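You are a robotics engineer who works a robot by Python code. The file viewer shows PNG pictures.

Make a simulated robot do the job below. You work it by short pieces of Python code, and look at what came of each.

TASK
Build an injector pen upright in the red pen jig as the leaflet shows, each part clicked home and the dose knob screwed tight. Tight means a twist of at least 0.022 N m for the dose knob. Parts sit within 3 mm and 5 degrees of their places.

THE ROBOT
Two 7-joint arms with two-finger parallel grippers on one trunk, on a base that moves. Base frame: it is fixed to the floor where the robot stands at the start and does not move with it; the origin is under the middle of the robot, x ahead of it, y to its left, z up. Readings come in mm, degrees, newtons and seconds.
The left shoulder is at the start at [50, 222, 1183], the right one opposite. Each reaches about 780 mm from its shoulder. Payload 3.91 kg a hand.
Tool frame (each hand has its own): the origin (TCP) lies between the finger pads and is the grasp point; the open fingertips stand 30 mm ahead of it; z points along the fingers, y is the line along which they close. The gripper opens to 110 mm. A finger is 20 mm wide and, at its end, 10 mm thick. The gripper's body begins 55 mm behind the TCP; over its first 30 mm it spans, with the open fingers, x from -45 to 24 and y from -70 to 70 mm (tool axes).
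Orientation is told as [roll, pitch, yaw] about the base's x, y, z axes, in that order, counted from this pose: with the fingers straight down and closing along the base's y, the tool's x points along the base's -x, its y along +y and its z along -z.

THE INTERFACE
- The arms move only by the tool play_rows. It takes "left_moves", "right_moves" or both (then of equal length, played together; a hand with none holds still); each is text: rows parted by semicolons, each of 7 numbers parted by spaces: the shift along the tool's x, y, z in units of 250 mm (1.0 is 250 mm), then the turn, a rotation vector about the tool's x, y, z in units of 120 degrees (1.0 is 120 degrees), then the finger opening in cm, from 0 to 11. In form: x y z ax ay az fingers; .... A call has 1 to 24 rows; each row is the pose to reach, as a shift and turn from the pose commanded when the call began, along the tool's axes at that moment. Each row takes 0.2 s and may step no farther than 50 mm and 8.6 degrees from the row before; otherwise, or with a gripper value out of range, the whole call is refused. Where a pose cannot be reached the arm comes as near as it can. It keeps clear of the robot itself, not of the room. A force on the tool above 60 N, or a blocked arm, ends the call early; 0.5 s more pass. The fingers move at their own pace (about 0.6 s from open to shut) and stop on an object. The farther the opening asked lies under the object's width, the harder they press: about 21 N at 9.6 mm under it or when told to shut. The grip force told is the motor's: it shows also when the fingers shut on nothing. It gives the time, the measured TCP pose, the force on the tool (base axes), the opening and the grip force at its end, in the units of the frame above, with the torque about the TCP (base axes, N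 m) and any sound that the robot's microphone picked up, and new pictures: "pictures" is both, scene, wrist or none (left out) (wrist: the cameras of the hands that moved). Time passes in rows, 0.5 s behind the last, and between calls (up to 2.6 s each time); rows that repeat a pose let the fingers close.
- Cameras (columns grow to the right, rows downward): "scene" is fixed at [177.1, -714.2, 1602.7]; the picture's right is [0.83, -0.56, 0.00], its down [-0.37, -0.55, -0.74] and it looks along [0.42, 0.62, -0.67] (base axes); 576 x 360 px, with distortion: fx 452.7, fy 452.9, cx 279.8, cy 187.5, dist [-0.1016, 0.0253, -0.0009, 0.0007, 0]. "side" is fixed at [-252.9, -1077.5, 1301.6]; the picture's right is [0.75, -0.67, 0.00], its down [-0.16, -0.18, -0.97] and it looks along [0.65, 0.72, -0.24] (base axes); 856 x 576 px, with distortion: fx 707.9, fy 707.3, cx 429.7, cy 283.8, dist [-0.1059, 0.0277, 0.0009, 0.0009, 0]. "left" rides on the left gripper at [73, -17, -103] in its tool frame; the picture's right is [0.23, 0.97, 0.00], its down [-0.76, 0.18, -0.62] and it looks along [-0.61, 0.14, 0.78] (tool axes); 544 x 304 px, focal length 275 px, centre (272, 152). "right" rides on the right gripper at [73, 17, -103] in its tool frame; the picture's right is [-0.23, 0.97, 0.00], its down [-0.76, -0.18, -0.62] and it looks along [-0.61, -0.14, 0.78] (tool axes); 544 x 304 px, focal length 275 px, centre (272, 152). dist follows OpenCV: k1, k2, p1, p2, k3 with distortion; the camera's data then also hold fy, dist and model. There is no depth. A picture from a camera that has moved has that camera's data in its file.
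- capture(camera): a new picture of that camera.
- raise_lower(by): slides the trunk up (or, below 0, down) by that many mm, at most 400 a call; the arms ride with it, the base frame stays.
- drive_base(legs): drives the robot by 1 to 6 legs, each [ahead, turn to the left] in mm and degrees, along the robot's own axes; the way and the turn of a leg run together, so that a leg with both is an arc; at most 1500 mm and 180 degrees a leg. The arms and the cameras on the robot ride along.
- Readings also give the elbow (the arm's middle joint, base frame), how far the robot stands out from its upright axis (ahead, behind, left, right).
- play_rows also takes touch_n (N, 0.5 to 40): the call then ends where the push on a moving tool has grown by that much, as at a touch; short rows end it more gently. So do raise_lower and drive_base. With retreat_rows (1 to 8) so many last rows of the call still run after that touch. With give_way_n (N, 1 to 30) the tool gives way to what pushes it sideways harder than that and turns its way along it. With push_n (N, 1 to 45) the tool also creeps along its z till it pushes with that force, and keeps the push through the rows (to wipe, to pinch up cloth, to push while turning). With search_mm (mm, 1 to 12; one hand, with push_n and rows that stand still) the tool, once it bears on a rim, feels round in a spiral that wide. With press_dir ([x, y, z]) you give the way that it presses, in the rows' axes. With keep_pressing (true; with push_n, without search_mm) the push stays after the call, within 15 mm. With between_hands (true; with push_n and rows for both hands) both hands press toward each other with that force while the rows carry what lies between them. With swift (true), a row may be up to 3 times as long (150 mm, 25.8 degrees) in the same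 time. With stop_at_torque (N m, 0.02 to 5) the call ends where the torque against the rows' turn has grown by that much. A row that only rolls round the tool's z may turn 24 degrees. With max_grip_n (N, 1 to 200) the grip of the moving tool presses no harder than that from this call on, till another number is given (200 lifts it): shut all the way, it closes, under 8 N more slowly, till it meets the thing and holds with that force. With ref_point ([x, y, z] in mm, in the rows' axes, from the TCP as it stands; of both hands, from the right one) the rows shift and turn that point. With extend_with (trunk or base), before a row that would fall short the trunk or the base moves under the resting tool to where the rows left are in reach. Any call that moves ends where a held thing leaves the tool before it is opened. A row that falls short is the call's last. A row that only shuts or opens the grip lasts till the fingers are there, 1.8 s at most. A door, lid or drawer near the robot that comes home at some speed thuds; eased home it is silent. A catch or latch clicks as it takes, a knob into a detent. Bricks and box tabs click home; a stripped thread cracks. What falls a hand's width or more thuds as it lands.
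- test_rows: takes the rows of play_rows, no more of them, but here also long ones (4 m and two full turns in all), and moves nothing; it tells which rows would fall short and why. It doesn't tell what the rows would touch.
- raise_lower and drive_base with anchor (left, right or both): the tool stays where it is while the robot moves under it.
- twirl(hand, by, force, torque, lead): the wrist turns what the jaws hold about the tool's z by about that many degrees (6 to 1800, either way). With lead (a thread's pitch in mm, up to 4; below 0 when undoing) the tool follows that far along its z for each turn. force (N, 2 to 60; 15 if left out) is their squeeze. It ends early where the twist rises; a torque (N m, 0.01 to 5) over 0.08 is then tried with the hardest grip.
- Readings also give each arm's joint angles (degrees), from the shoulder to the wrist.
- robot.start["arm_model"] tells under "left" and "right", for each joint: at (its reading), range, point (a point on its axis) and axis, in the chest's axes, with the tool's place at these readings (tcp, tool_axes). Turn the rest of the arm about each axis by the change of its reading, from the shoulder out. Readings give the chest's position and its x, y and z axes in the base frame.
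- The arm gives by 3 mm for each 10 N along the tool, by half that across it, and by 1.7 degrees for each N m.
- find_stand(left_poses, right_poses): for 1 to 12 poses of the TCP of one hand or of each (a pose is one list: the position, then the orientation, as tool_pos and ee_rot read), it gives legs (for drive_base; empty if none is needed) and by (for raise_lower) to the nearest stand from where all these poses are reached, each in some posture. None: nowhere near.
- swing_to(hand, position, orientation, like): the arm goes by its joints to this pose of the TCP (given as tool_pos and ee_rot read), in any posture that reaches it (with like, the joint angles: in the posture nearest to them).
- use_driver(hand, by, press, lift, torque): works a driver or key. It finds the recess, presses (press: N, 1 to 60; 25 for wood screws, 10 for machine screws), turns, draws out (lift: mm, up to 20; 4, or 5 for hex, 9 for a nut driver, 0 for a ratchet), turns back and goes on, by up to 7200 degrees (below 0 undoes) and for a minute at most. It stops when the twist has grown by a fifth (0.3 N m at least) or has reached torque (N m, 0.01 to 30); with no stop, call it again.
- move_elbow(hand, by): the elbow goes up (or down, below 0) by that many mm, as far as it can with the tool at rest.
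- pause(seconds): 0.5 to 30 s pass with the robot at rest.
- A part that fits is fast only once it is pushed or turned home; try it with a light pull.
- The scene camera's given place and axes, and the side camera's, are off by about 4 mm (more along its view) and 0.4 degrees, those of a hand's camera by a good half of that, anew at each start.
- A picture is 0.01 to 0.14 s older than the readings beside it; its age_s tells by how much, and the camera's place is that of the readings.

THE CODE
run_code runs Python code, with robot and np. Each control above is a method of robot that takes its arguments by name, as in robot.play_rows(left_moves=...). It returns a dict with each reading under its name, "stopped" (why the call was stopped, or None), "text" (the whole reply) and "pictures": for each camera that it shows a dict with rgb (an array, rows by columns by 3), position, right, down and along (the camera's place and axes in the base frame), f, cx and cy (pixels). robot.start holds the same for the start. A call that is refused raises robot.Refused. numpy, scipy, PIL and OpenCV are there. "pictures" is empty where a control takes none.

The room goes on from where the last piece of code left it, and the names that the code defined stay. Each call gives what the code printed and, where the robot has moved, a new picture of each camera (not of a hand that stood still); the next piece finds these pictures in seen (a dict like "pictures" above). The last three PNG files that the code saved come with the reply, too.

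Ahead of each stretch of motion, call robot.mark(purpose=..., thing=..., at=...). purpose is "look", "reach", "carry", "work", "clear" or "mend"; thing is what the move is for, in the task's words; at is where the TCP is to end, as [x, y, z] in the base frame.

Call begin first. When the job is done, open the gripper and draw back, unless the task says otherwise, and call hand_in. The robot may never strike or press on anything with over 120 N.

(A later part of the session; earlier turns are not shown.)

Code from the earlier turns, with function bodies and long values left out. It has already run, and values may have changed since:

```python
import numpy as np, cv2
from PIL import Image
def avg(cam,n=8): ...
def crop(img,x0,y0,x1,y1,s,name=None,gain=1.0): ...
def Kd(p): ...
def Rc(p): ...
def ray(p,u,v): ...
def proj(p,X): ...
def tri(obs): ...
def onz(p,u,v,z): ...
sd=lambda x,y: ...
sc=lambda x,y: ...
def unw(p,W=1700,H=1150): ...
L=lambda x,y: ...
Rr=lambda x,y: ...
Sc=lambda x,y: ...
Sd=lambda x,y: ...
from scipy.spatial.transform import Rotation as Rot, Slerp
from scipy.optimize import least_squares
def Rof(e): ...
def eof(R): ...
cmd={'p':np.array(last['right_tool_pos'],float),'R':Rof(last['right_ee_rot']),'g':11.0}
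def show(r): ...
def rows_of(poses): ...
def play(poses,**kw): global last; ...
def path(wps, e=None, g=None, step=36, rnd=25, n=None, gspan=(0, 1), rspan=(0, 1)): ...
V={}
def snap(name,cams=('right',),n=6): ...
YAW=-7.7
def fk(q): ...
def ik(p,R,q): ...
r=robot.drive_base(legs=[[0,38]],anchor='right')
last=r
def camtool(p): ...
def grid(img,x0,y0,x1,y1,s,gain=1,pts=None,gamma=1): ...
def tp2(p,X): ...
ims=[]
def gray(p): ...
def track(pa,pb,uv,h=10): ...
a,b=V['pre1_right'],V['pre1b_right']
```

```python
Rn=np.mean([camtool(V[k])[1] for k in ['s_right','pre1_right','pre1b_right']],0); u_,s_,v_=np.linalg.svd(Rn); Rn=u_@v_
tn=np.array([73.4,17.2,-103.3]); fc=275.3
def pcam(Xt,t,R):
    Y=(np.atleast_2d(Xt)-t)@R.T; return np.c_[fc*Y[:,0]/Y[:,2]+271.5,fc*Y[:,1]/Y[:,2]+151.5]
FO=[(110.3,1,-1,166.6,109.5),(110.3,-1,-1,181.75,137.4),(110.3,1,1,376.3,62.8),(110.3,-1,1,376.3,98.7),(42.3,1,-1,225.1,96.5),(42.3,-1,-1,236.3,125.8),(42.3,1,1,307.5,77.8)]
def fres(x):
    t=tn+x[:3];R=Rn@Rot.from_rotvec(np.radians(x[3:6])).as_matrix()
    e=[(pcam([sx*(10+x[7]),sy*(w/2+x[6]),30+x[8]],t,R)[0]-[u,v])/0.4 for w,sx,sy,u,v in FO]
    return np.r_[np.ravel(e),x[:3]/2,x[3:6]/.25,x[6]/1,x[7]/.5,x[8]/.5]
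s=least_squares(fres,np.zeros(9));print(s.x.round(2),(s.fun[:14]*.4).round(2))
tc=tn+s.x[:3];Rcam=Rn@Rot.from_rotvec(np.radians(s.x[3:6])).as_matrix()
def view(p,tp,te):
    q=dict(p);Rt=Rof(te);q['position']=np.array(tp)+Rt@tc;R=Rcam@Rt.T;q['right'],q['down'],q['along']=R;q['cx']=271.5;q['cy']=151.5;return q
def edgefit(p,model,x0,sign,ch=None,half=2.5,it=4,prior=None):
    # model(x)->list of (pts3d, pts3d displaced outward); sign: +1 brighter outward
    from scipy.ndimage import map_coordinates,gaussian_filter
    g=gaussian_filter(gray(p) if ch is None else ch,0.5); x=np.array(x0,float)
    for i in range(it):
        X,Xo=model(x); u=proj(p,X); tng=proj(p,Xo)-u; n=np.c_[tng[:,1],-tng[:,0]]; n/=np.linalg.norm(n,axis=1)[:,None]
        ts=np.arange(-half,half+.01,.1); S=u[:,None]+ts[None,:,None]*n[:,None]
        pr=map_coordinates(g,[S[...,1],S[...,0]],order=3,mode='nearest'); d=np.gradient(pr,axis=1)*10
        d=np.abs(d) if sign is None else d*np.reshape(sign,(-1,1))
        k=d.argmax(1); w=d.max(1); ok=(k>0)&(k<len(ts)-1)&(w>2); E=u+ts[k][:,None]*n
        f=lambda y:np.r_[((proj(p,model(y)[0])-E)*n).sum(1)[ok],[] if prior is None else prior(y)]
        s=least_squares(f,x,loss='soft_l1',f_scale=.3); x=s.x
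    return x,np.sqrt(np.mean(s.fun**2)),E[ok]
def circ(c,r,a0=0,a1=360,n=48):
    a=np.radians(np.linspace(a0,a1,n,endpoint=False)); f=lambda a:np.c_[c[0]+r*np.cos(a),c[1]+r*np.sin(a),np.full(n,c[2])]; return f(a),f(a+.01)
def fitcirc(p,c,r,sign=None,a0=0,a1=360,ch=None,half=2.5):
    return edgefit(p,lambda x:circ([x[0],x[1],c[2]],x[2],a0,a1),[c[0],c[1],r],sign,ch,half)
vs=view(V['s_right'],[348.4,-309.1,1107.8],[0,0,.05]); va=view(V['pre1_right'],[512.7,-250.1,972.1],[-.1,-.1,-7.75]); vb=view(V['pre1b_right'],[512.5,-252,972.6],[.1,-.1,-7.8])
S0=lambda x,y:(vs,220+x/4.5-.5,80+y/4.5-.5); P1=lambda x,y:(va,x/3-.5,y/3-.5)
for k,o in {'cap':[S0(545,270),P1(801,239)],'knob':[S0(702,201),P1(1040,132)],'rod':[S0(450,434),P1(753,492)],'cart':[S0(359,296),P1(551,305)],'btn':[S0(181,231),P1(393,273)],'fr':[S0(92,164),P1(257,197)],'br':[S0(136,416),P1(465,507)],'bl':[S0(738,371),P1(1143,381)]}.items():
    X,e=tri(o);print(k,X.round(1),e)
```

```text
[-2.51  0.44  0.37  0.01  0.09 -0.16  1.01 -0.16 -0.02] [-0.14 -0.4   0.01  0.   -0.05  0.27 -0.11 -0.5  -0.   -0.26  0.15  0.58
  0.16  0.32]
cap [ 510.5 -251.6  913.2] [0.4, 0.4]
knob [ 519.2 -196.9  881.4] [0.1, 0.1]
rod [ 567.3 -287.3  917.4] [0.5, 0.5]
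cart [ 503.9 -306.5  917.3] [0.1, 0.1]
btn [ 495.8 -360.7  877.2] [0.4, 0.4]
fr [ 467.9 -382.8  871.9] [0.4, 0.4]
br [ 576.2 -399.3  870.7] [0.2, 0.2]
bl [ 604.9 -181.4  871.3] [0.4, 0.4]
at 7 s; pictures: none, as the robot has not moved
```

```python
def ortho(p,c,z,half,s=20,gain=1,gamma=1):
    # top view of plane z: up=+x, left=+y
    a=np.arange(-half,half,1/s); Y,X=np.meshgrid(c[1]-a,c[0]-a); uv=proj(p,np.c_[X.ravel(),Y.ravel(),np.full(X.size,z)]).reshape(*X.shape,2).astype(np.float32)
    im=cv2.remap(p['frgb'],uv[...,0],uv[...,1],cv2.INTER_CUBIC); return np.clip(255*(np.clip(im,0,255)/255)**gamma*gain,0,255).astype(np.uint8)
for v in (va,vb):
    print(fitcirc(v,[510.5,-251.6,913.2],8,None,half=1.5)[:2],fitcirc(v,[510.5,-251.6,913.2],9.7,None,-90,90,half=1.5)[:2])
# clip: side edges at radius rc
P9=lambda x,y:(215+x/9-.5,20+y/9-.5)
cc=fitcirc(va,[510.5,-251.6,913.2],8,None,half=1.5)[0]
for uv in [(402,360),(460,352),(412,208),(468,203)]:
    o,w=ray(va,*P9(*uv))
    for rr in (12,13):
        d=o[:2]-cc[:2];a=w[:2]@w[:2];b=d@w[:2];t=(-b-np.sqrt(b*b-a*(d@d-rr*rr)))/a;X=o+t*w
        print(uv,rr,X.round(1),round(np.degrees(np.arctan2(-(X[1]-cc[1]),-(X[0]-cc[0]))),1))
def sq(x,z,n=10):
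    R=Rot.from_euler('z',x[2],degrees=True).as_matrix();P=[];Q=[];h=x[3]
    for k in range(4):
        Rk=R@Rot.from_euler('z',90*k,degrees=True).as_matrix()
        for t in np.r_[np.linspace(-.85,-.25,n//2),np.linspace(.25,.85,n//2)]:
            P.append(Rk@[h,t*h,0]+[x[0],x[1],z]);Q.append(Rk@[h,t*h+.1,0]+[x[0],x[1],z])
    return np.array(P),np.array(Q)
for k in ['s_left','pre1b_left']:
    p=V[k]; c=[574,-22,-3,23]; ch=p['frgb'][...,0]-p['frgb'][...,2]
    x,e,E=edgefit(p,lambda x:sq(x,891),c,None,ch,half=3); print(k,x.round(2),e)
Image.fromarray(np.hstack([ortho(V[k],[574,-22],891,45,8,1.4) for k in ['s_left','pre1b_left']])).save('a.png')
Image.fromarray(np.hstack([ortho(v,[510.5,-251.6],913.2,35,10,1.3) for v in (va,vb)])).save('b.png')
```

```text
(array([ 511.21782093, -251.94386669,    7.90477994]), np.float64(0.1480200426916869)) (array([ 510.07742808, -251.24364893,    8.94167677]), np.float64(0.4156122382329416))
(array([ 511.08683754, -252.72336465,    7.92929152]), np.float64(0.11644219572840789)) (array([ 509.981228  , -252.04314706,    8.94037997]), np.float64(0.3932108400185088))
(402, 360) 12 [ 499.2 -252.1  908.7] 0.9
(402, 360) 13 [ 498.2 -251.6  911.7] -1.6
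(460, 352) 12 [ 499.8 -248.1  909.5] -18.6
(460, 352) 13 [ 498.9 -247.7  912.3] -19.0
(412, 208) 12 [ 499.2 -252.6  875.7] 3.0
(412, 208) 13 [ 498.2 -252.   879.4] 0.4
(468, 203) 12 [ 499.9 -248.1  877.8] -18.8
(468, 203) 13 [ 498.9 -247.7  881.1] -19.3
s_left [573.13 -25.78  -8.13  21.6 ] 0.11506410070490543
pre1b_left [572.81 -19.03  -8.15  21.75] 0.2817758575767345
at 7 s; pictures: a.png, b.png
```

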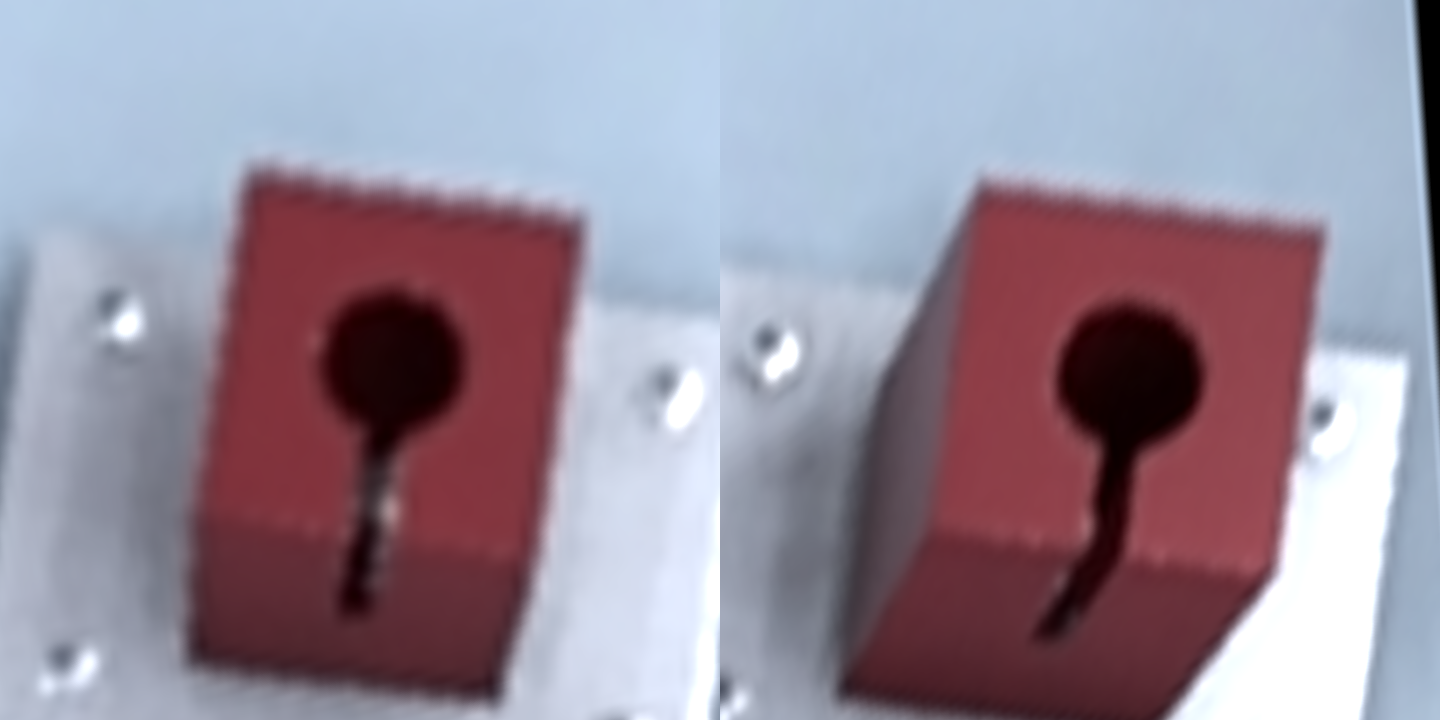

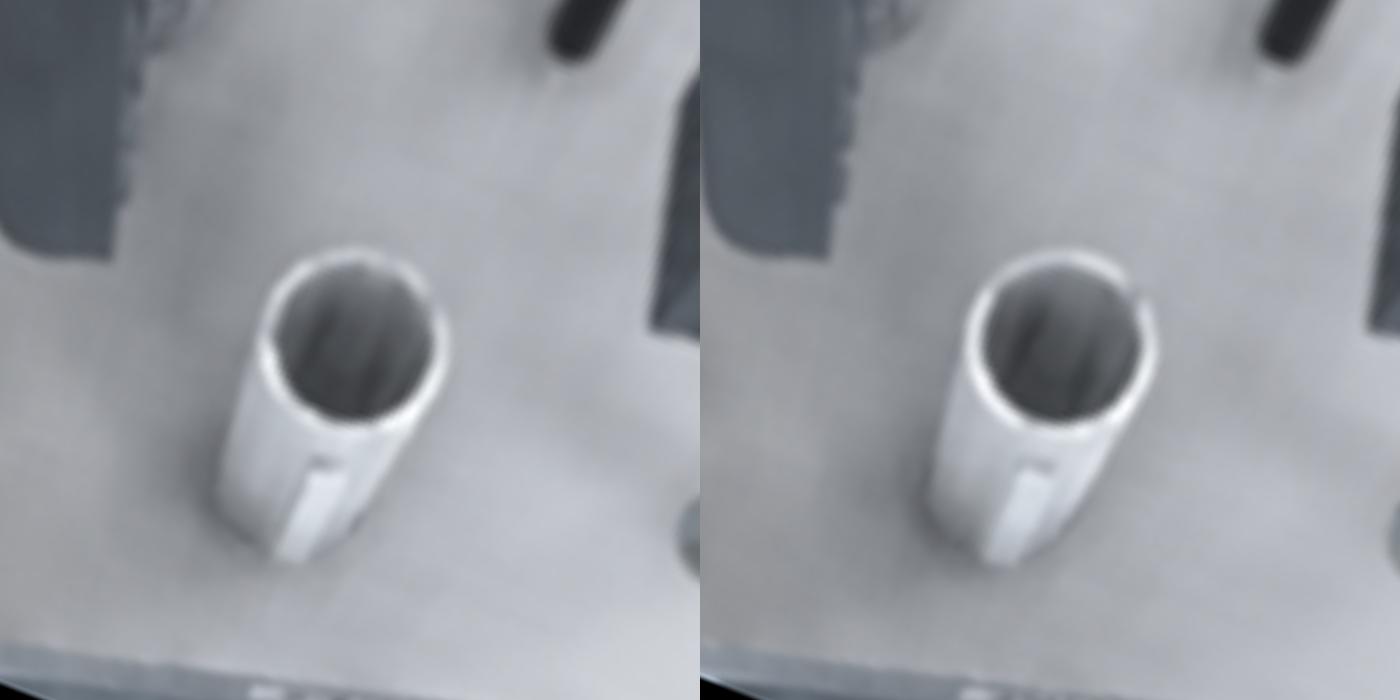

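```python
YAW=-7.8
cmd.update(p=np.array([512.5,-252,972.6]),R=Rof([0,0,YAW]),g=4.2)
tgt=[511.1,-252.6,925]
robot.mark(purpose='reach',thing='pen cap',at=tgt)
ps=path([tgt],g=3.0,n=5); R=ps[-1][1]
r=play(ps+[(np.array(tgt),R,0.0)])
def snap(name,cams=('right',),n=6):
    for c in cams:
        q=avg(c,n); q['tp']=np.array(last['right_tool_pos'],float); q['te']=np.array(last['right_ee_rot'],float); q['gw']=last['right_grip_width']; q['cp']=cmd['p'].copy(); q['ce']=eof(cmd['R']); V[name+'_'+c]=q
def cv(name,dp=(0,0,0)): p=V[name+'_right']; return view(p,p['cp']+dp,p['ce'])
snap('g1')
crop(V['g1_right']['frgb'],130,0,430,200,5,'a.png',1.2);
```

```text
{'clock': 8.4, 'stopped': None, 'right_tool_pos': [511.4, -252.5, 927.2], 'right_ee_rot': [0.0, 0.0, -7.8], 'right_force': [0.3, -0.2, 0.3], 'right_moment': [-0.06, 0.0, 0.0], 'right_grip_width': 17.5, 'right_finger_force': 20.8}
   ["right joints allow a turn about the tool's z of: [330.0, -40.0]"]  J [-40.6, 110.5, 15.5, 103.9, -80.0, 60.9, -128.8] chest [1.6, 0.1, 1181.9]
at 8 s; pictures: scene, right, side, a.png
```

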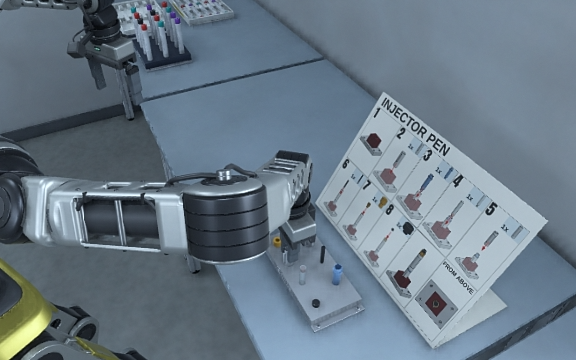

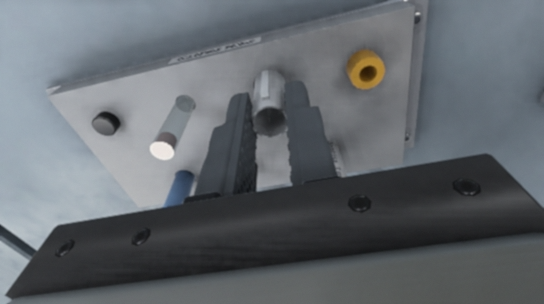

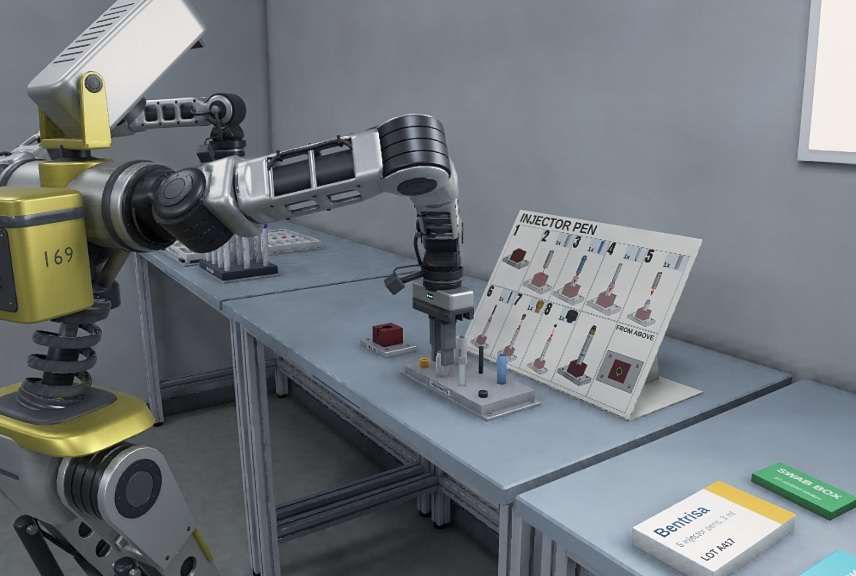

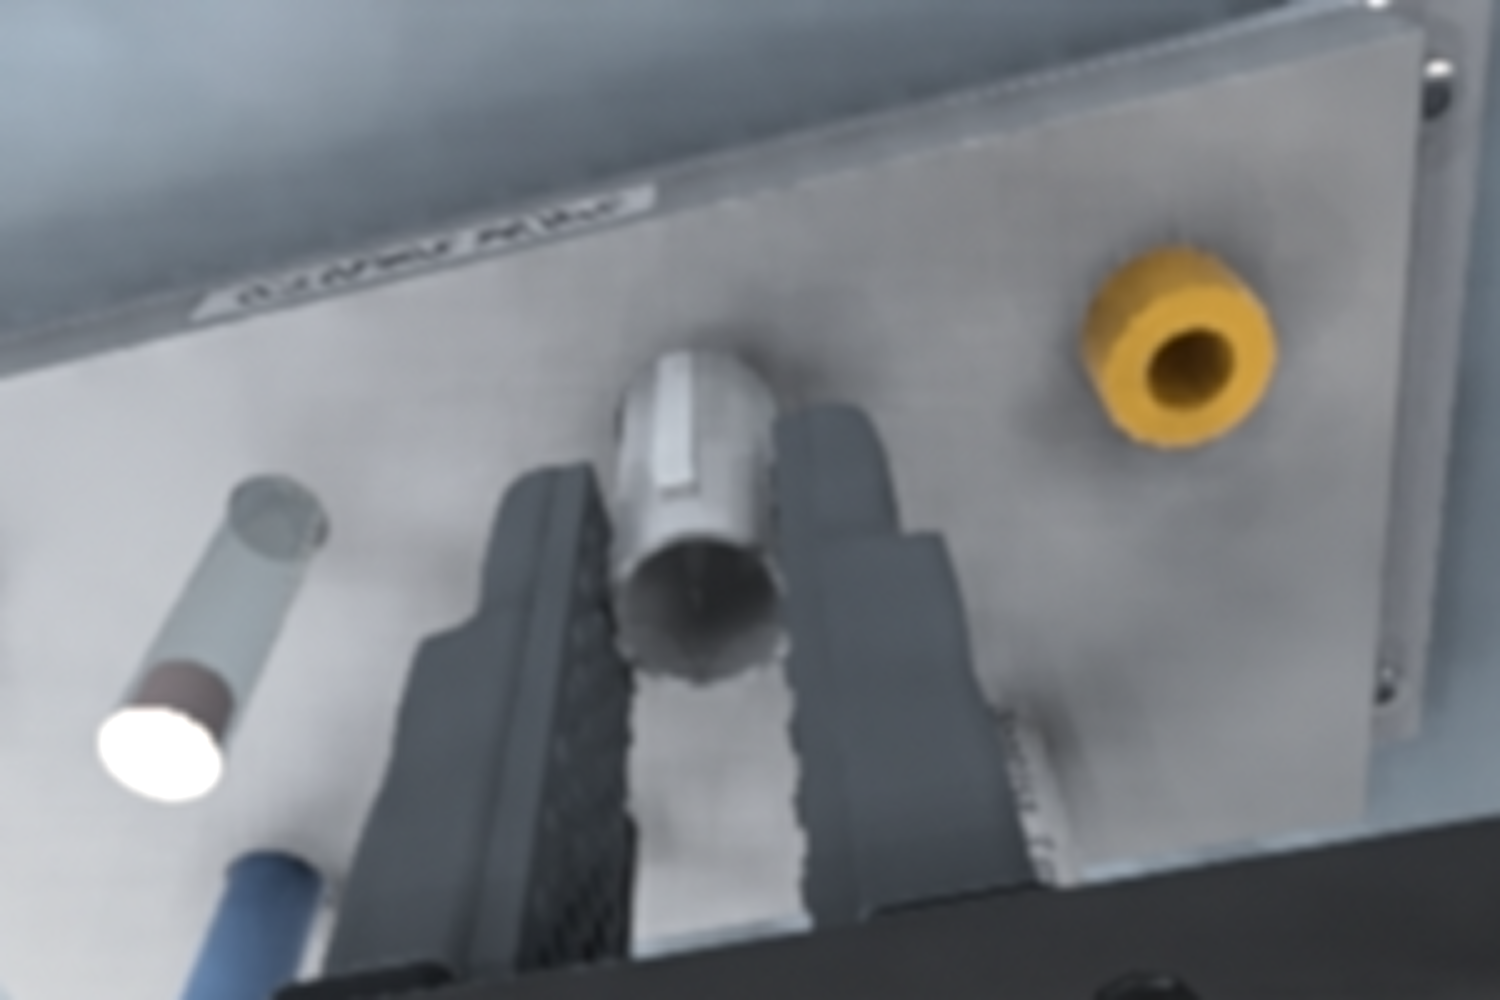

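```python
robot.mark(purpose='carry',thing='pen cap',at=[573,-25,985])
r=play(path([[511.1,-252.6,992]],n=5))
snap('l1',('right','side'))
r=robot.drive_base(legs=[[0,14]]); last=r; show(r); print(r['robot x, y, heading'])
cmd.update(p=np.array(r['right_tool_pos'],float),R=Rof(r['right_ee_rot']))
snap('t1',('right',))
print(robot.test_rows(right_moves=rows_of([([574,-25,920],Rof([0,0,YAW]),0)]))['text'])
crop(V['t1_right']['frgb'],0,0,544,304,3,'a.png');
crop(V['l1_side']['frgb'],400,280,520,400,9,'b.png');
```

```text
{'clock': 9.8, 'stopped': None, 'right_tool_pos': [511.5, -251.7, 993.2], 'right_ee_rot': [0.1, 0.0, -7.7], 'right_force': [-0.2, -0.4, -0.4], 'right_moment': [-0.03, -0.01, 0.01], 'right_grip_width': 17.5, 'right_finger_force': 21.1}
   ["right joints allow a turn about the tool's z of: [330.0, -40.0]"]  J [-26.5, 108.6, 14.3, 105.4, -77.0, 73.1, -130.1] chest [1.6, 0.2, 1181.8]
{'clock': 11.2, 'stopped': None, 'right_tool_pos': [556.9, -123.3, 993.4], 'right_ee_rot': [0.1, -0.3, 6.1], 'right_force': [-0.3, 0.0, -0.2], 'right_moment': [0.04, 0.0, 0.0], 'right_grip_width': 17.5, 'right_finger_force': 20.7}
   []  J [-25.9, 108.0, 14.0, 105.6, -77.4, 73.1, -130.0] chest [1.8, -0.3, 1181.9]
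[1.3, 1.8, 35.8]
every row is in reach
at 11 s; pictures: scene, right, left, side, a.png, b.png
```

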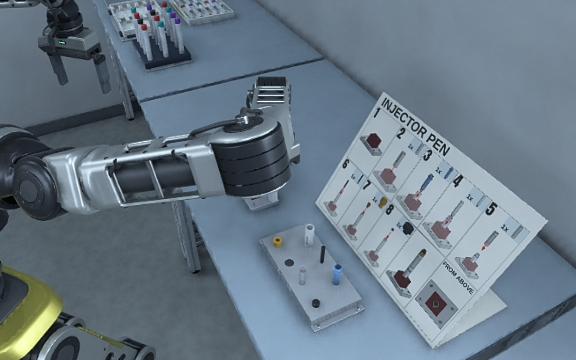

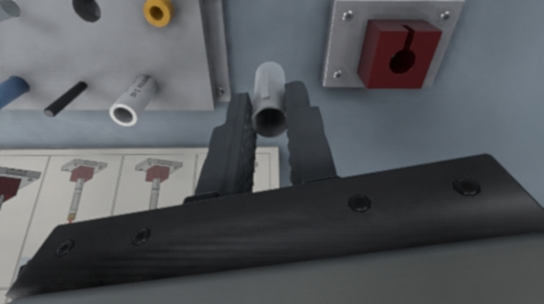

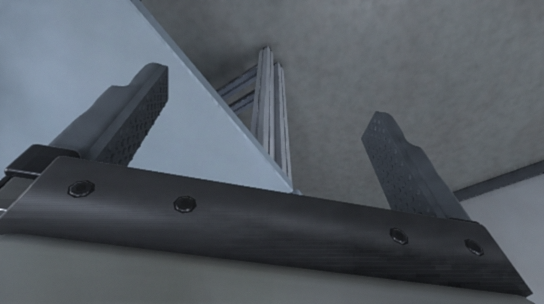

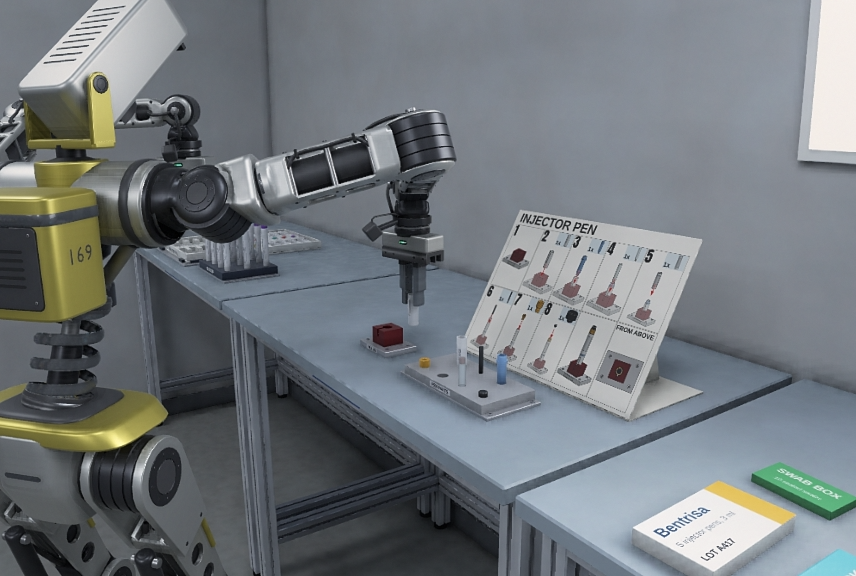

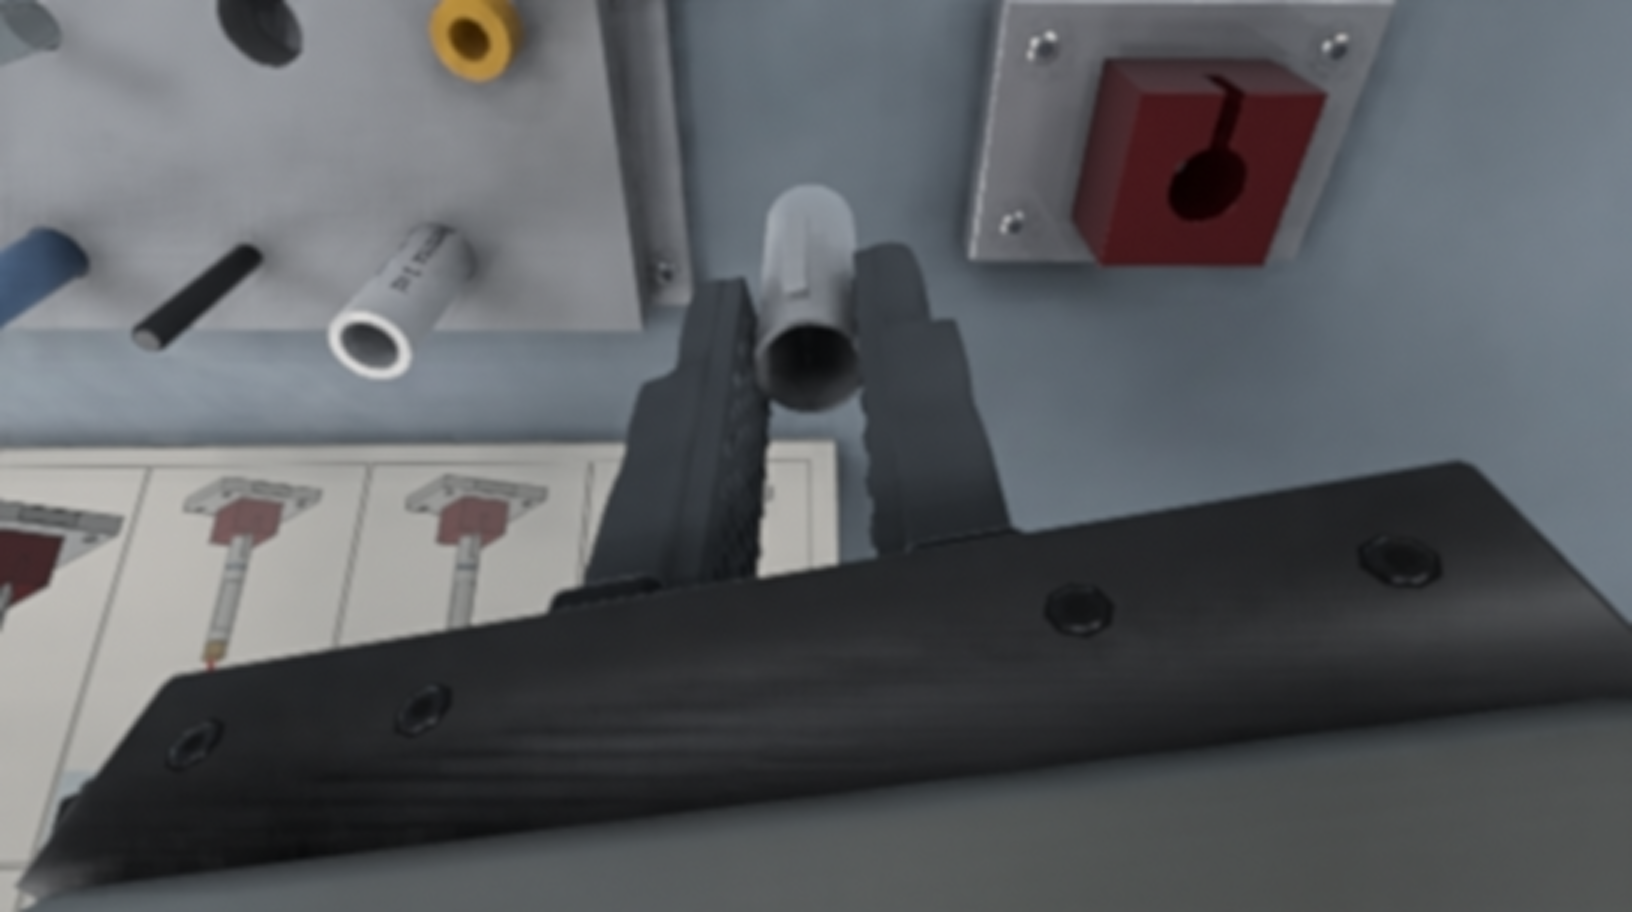

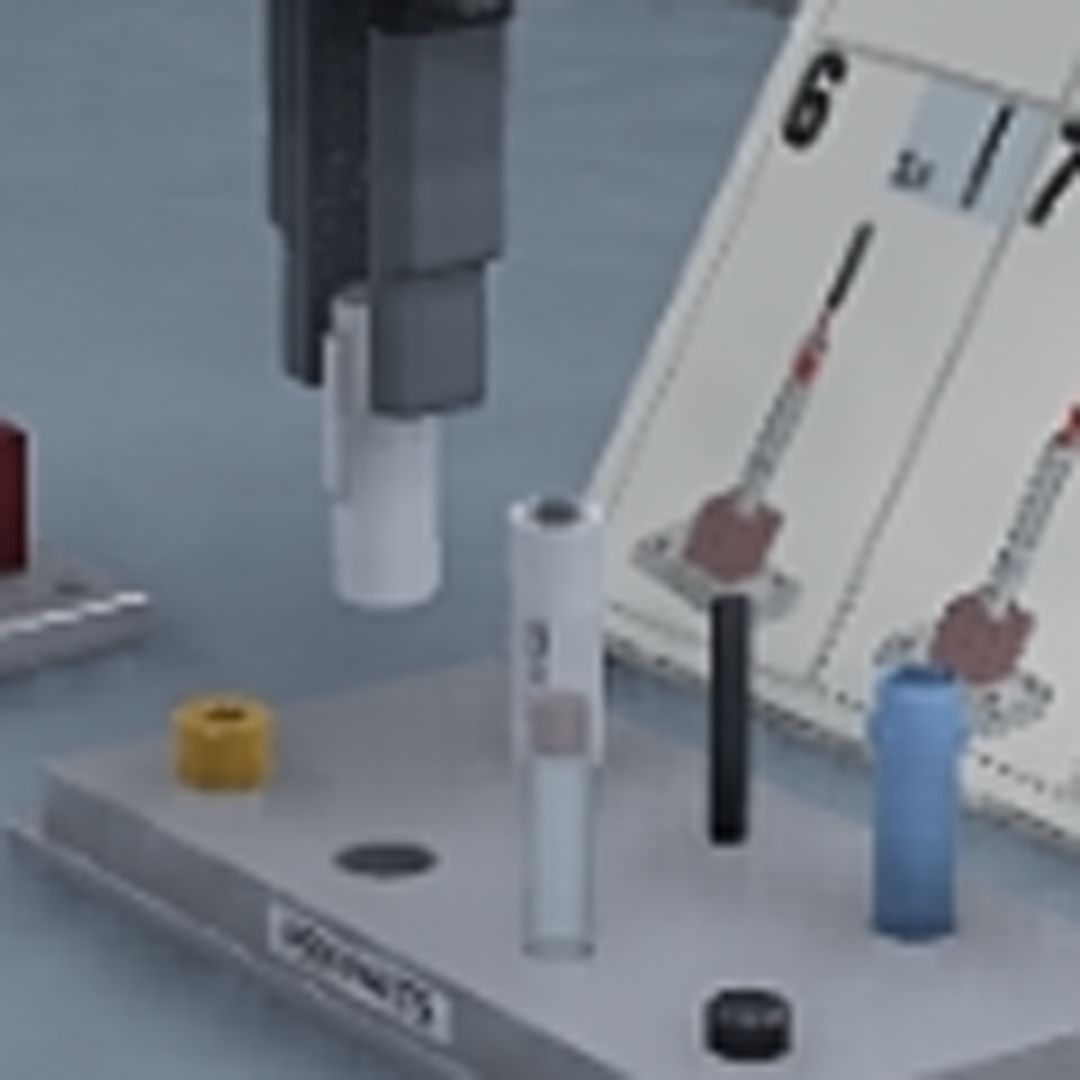

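```python
def zon(p,u,v,xy):
    o,w=ray(p,u,v); t=((np.array(xy)-o[:2])@w[:2])/(w[:2]@w[:2]); X=o+t*w; return X[2],np.linalg.norm(X[:2]-xy)
sdv=V['l1_side']
for nm,uv in [('captop',(385,297)),('capbot',(387,590)),('tray',(386,859)),('clipbot',(387,500)),('tip',(390,398))]:
    print(nm,zon(sdv,400+uv[0]/9-.5,280+uv[1]/9-.5,[511.1,-252.6]))
vt=view(V['t1_right'],[556.9,-123.3,992.5],[0.05,-0.1,6.1]); T1=lambda x,y:(vt,x/3-.5,y/3-.5)
vg=cv('g1'); G1=lambda x,y:(vg,130+x/5-.5,y/5-.5)
for k,o in {'knob':[S0(702,201),P1(1040,132),T1(468,38),G1(1190,368)],'rod':[S0(450,434),P1(753,492),T1(148,339)],'bl':[S0(738,371),P1(1143,381),T1(642,329)],'jfl':[S0(1378,187),T1(1326,95)],'jfr':[S0(1185,208),T1(1141,95)],'screw':[P1(1578,184),T1(1013,224)]}.items():
    X,e=tri(o);print(k,X.round(1),e)
ch=vt['frgb'][...,0]-vt['frgb'][...,2]
for z in (884,888,892):
    c=onz(vt,1207/3,184/3,z)
    x,e,E=edgefit(vt,lambda x:sq(x,z),[c[0],c[1],-8,22.5],None,vt['frgb'][...,0],half=2); print(z,x.round(2),e,fitcirc(vt,c,9.6,None,-150,150,vt['frgb'][...,0])[:2])
print(zon(sdv,*Sd(254,131)[1:],[574,-24]))
```

```text
captop (np.float64(979.4071194670291), np.float64(1.4619514193338108))
capbot (np.float64(922.8141546850965), np.float64(2.0750921760913994))
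tray (np.float64(869.5855753577869), np.float64(2.123533450033148))
clipbot (np.float64(940.3458673283558), np.float64(1.9982398190807444))
tip (np.float64(960.0587862640525), np.float64(2.4647868424957458))
knob [ 517.7 -198.1  885. ] [1.0, 0.6, 0.8, 0.5]
rod [ 566.3 -287.2  919.3] [1.1, 0.5, 1.2]
bl [ 604.4 -181.8  872.4] [0.8, 0.1, 0.9]
jfl [553.7  -0.9 891.5] [0.6, 0.6]
jfr [553.9 -44.9 882.2] [4.3, 4.3]
screw [588.5 -68.2 865. ] [0.3, 0.3]
884 [576.03 -22.19  -7.53  22.54] 0.18394616484961385 (array([575.95768741, -22.1966609 ,   9.62805702]), np.float64(0.2232846805397724))
888 [574.29 -23.92  -7.53  22.12] 0.1839462296250148 (array([574.22405786, -23.91920891,   9.44050199]), np.float64(0.2237073405549363))
892 [572.55 -25.64  -7.56  21.68] 0.1847488027948042 (array([572.48922889, -25.64819268,   9.26246652]), np.float64(0.22328476237259376))
(np.float64(890.0906578113833), np.float64(1.6550712292349974))
at 11 s; pictures: none, as the robot has not moved
```

```python
cmd.update(p=np.array([556.9,-123.3,992.5]),R=Rof([0.0,-0.1,6.1]),g=0)
robot.mark(purpose='carry',thing='pen cap',at=[573.6,-24.6,968])
r=play(path([[571,-40,990],[573.6,-24.6,968]],e=[0,0,YAW],rnd=30,n=6))
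snap('h1',('right','side'))
crop(V['h1_right']['frgb'],190,20,350,150,9,'a.png',1.5);
crop(V['h1_side']['frgb'],350,280,430,365,12,'b.png',1.3);
```

```text
{'clock': 12.8, 'stopped': None, 'right_tool_pos': [575.1, -24.1, 969.9], 'right_ee_rot': [0.4, 0.0, -8.0], 'right_force': [0.1, -0.3, 0.7], 'right_moment': [-0.03, 0.01, 0.02], 'right_grip_width': 17.5, 'right_finger_force': 20.7}
   ["right joints allow a turn about the tool's z of: [290.0, -60.0]"]  J [-49.7, 129.4, 26.5, 95.8, -65.2, 59.8, -111.5] chest [1.6, 0.1, 1181.9]
at 13 s; pictures: scene, right, side, a.png, b.png
```

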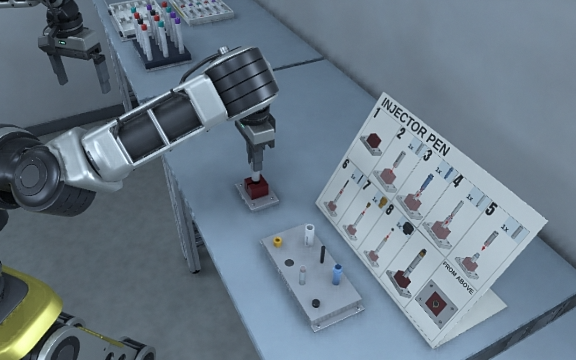

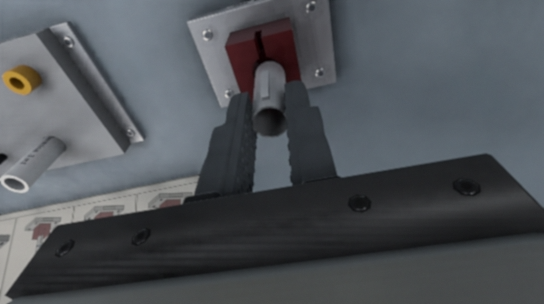

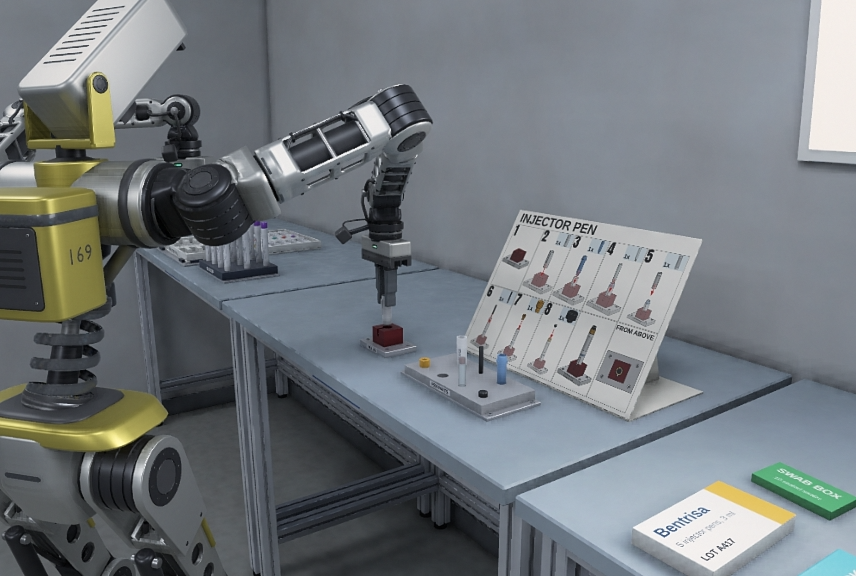

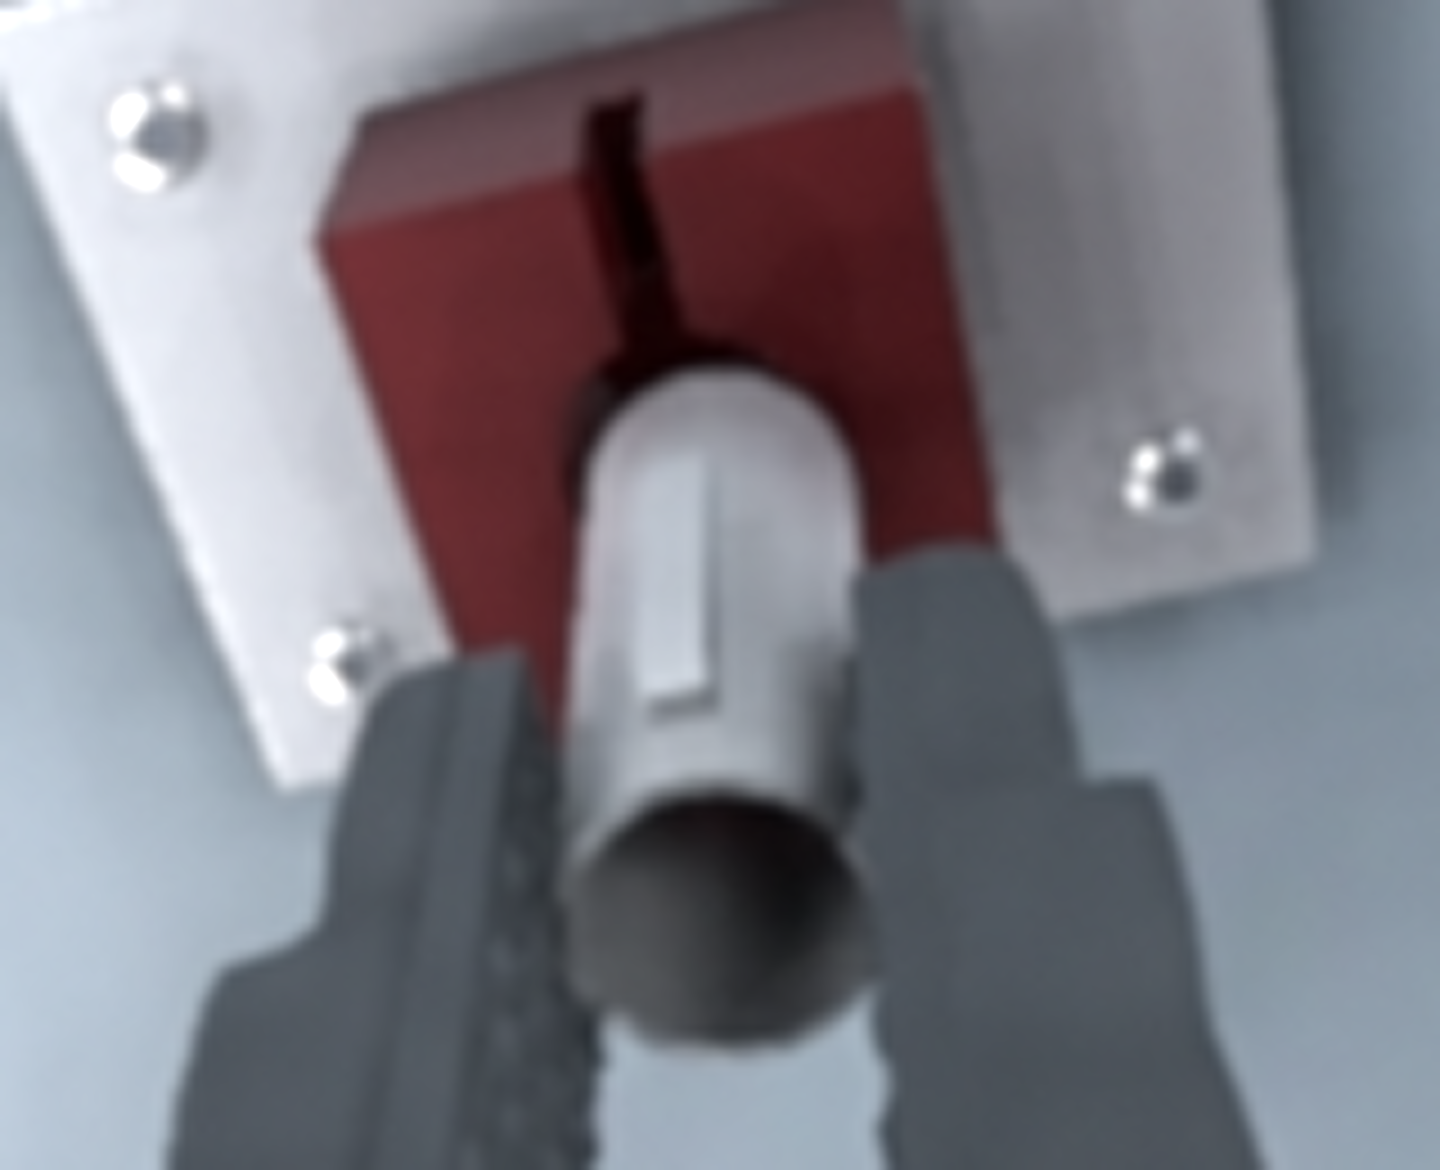

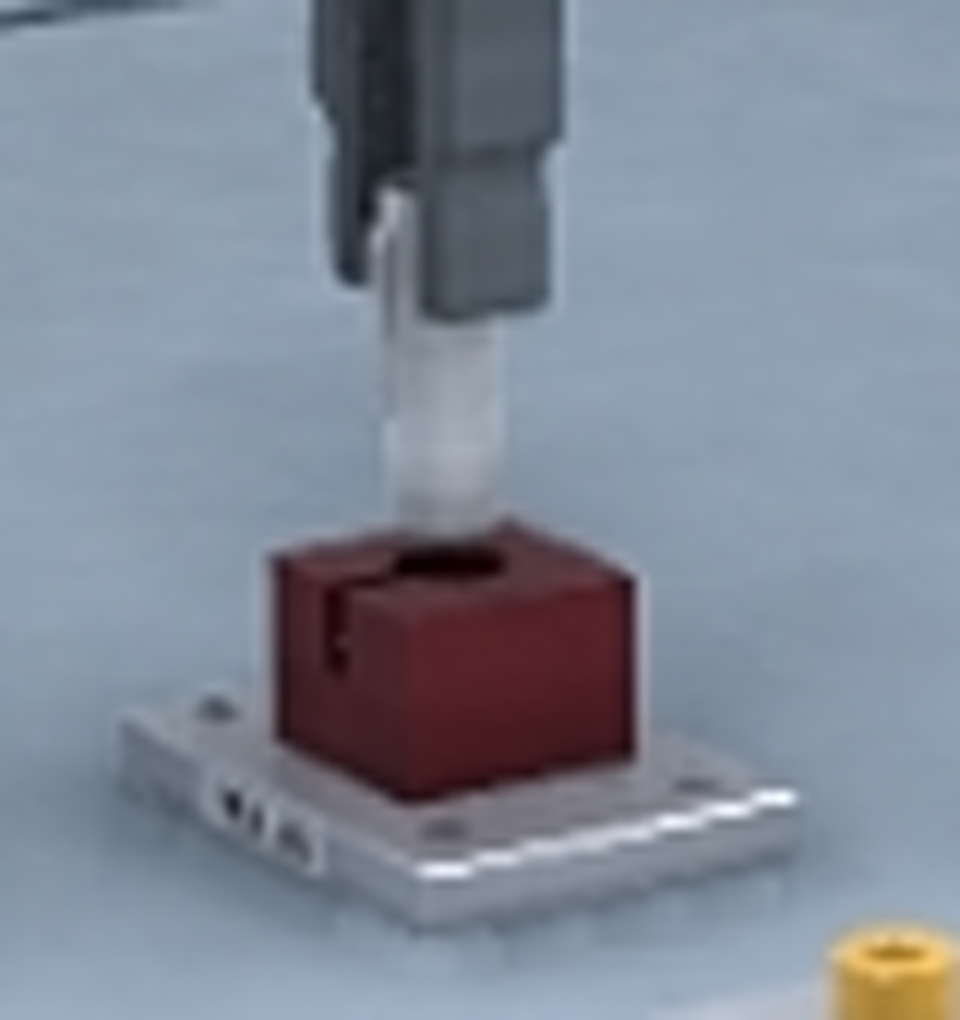

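```python
def sq3(x,z):
    R=Rot.from_euler('z',x[2],degrees=True).as_matrix();h=x[3];P=[];Q=[]
    for t in np.r_[np.linspace(-.9,-.25,8),np.linspace(.25,.9,8)]:P.append([-h,t*h,0]);Q.append([-h,t*h+.1,0])
    for s in(-1,1):
        for t in np.linspace(-.9,.35,12):P.append([t*h,s*h,0]);Q.append([t*h+.1,s*h,0])
    o=np.array([x[0],x[1],z]);return np.array(P)@R.T+o,np.array(Q)@R.T+o
vh=cv('h1');print(V['h1_right']['position'],V['h1_right']['right'],V['h1_right']['along'],vh['position'].round(1),vh['right'].round(4),vh['along'].round(4))
g=vh['frgb'][...,1]
for z in (887,889,891):
    x,e,E=edgefit(vh,lambda x:sq3(x,z),[573.6,-25,-7.8,22],None,g,half=3); print(z,x.round(2),round(e,2))
for z in (898,900,902):
    x,e,E=fitcirc(vh,[573.6,-24.6,z],9.4,None,100,260,g); print('capbot',z,x.round(2),round(e,2))
for z in (954,956,958):
    x,e,E=fitcirc(vh,[573.6,-24.6,z],7.9,None,100,260,g,2); print('captop in',z,x.round(2),round(e,2))
def cyl(x,z0,z1,p,n=12):
    # silhouette lines of a vertical-ish cylinder: x=(cx,cy,r)
    d=np.array(x[:2])-p['position'][:2];D=np.linalg.norm(d);a=np.arctan2(d[1],d[0]);b=np.arccos(x[2]/D);P=[]
    for s in(-1,1):
        an=a+np.pi+s*b
        P+=[[x[0]+x[2]*np.cos(an),x[1]+x[2]*np.sin(an),z] for z in np.linspace(z0,z1,n)]
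    P=np.array(P);return P,P+[0,0,.1]
sv=V['h1_side']
def sidex(p,c,r,z0,z1,ch=None):
    d=np.array(c[:2])-p['position'][:2];nn=np.array([d[1],-d[0]])/np.linalg.norm(d)
    x,e,E=edgefit(p,lambda x:cyl([*(c[:2]+x[0]*nn),x[1]],z0,z1,p),[0,r],None,ch,half=2); return x.round(2),round(e,2),nn.round(2)
print(sidex(sv,np.array([573.6,-24.6]),9.5,900,912))
print(fitcirc(sv,[*onz(sv,350+448/12-.5,280+565/12-.5,890)],9.6,None,ch=sv['frgb'][...,0],half=1.5)[:2])
```

```text
[ 502.7    1.6 1072.5] [0.3604 0.9328 0.0064] [ 0.5821 -0.2195 -0.783 ] [ 505.8    2.5 1070.9] [ 0.3597  0.9331 -0.    ] [ 0.5826 -0.2246 -0.7811]
numpy/_core/fromnumeric.py:3860: RuntimeWarning: Mean of empty slice.
  return _methods._mean(a, axis=axis, dtype=dtype,
numpy/_core/_methods.py:144: RuntimeWarning: invalid value encountered in scalar divide
  ret = ret.dtype.type(ret / rcount)
887 [278.73  15.08  -3.4    0.68] nan
889 [295.88 260.08 179.14 257.41] 0.0
891 [556.15  -1.76  -5.54   1.44] 0.1
capbot 898 [574.39 -25.29   9.85] 0.1
capbot 900 [573.6  -24.96   9.75] 0.1
capbot 902 [572.81 -24.65   9.63] 0.1
captop in 954 [575.15 -25.41   8.41] 0.42
captop in 956 [574.   -24.96   8.31] 0.55
captop in 958 [572.81 -24.47   8.15] 0.48
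(array([-0.03,  8.43]), np.float64(0.79), array([ 0.79, -0.62]))
(array([575.58108207, -25.20564811,   9.3880497 ]), np.float64(0.2478011888995314))
at 13 s; pictures: none, as the robot has not moved
```

```python
def edgefit(p,model,x0,sign,ch=None,half=2.5,it=4,prior=None):
    from scipy.ndimage import map_coordinates,gaussian_filter
    g=gaussian_filter(gray(p) if ch is None else ch,0.5); x=np.array(x0,float)
    for i in range(it):
        X,Xo=model(x); u=proj(p,X); tng=proj(p,Xo)-u; n=np.c_[tng[:,1],-tng[:,0]]; n/=np.linalg.norm(n,axis=1)[:,None]
        ts=np.arange(-half,half+.01,.05); S=u[:,None]+ts[None,:,None]*n[:,None]
        pr=map_coordinates(g,[S[...,1],S[...,0]],order=3,mode='nearest'); d=np.gradient(pr,axis=1)*20
        d=np.abs(d) if sign is None else d*np.reshape(sign,(-1,1))
        k=d.argmax(1); w=d.max(1); ok=(k>0)&(k<len(ts)-1)&(w>2); E=u+ts[k][:,None]*n; xs=x.copy()
        f=lambda y:np.r_[((proj(p,model(xs+y)[0])-E)*n).sum(1)[ok],0.02*y,[] if prior is None else prior(xs+y)]
        s=least_squares(f,np.zeros(len(x)),loss='soft_l1',f_scale=.3,diff_step=None,jac='3-point'); x=xs+s.x
    return x,np.sqrt(np.mean(s.fun[:ok.sum()]**2)),E[ok]
for z in (887,889,891):
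    a,b=onz(vh,224.6,46.3,z),onz(vh,291.3,29.3,z); d=b-a;h=np.linalg.norm(d)/2;yw=np.degrees(np.arctan2(-d[0],d[1]));c=(a+b)/2+h*np.array([np.cos(np.radians(yw)),np.sin(np.radians(yw)),0])
    x,e,E=edgefit(vh,lambda x:sq3(x,z),[c[0],c[1],yw,h],None,g,half=2); print(z,c.round(2),round(yw,1),round(h,2),'|',x.round(2),round(e,2),len(E))
```

```text
887 [574.48 -28.12 887.  ] -7.4 22.25 | [574.46 -28.16  -7.5   22.43] 0.07 40
889 [573.74 -27.79 889.  ] -7.4 22.0 | [573.72 -27.82  -7.5   22.19] 0.07 40
891 [572.99 -27.46 891.  ] -7.4 21.76 | [572.97 -27.49  -7.5   21.94] 0.07 40
at 13 s; pictures: none, as the robot has not moved
```

```python
robot.mark(purpose='carry',thing='pen cap',at=[573.6,-27,926])
R=Rof([-0.3,0,-7.6]); xy=[573.5,-26.9]
ps=[(np.array([*xy,z]),R,0) for z in (965,961,958,955,951,946,941,936,932,929,926,923)]
r=play(ps,touch_n=6)
snap('i1',('right','side'))
crop(V['i1_right']['frgb'],190,20,350,150,7,'a.png',1.5);
crop(V['i1_side']['frgb'],350,280,430,365,10,'b.png',1.3);
```

```text
{'clock': 15.7, 'stopped': "stopped in row 12 (right hand): the force on the tool changed by as much as was asked; the commanded pose now lies on the row's line, as far along as the tool got", 'right_tool_pos': [572.4, -25.8, 931.0], 'right_ee_rot': [0.1, -0.2, -7.6], 'right_force': [0.1, 0.2, 0.8], 'right_moment': [-0.01, 0.04, 0.02], 'right_grip_width': 17.5, 'right_finger_force': 20.7}
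   ["right joints allow a turn about the tool's z of: [290.0, -60.0]", "stopped in row 12 (right hand): the force on the tool changed by as much as was asked; the commanded pose now lies on the row's line, as far along as the tool got"]  J [-55.1, 130.3, 25.8, 95.1, -67.0, 54.5, -111.0] chest [1.5, 0.2, 1181.8]
at 16 s; pictures: scene, right, side, a.png, b.png
```

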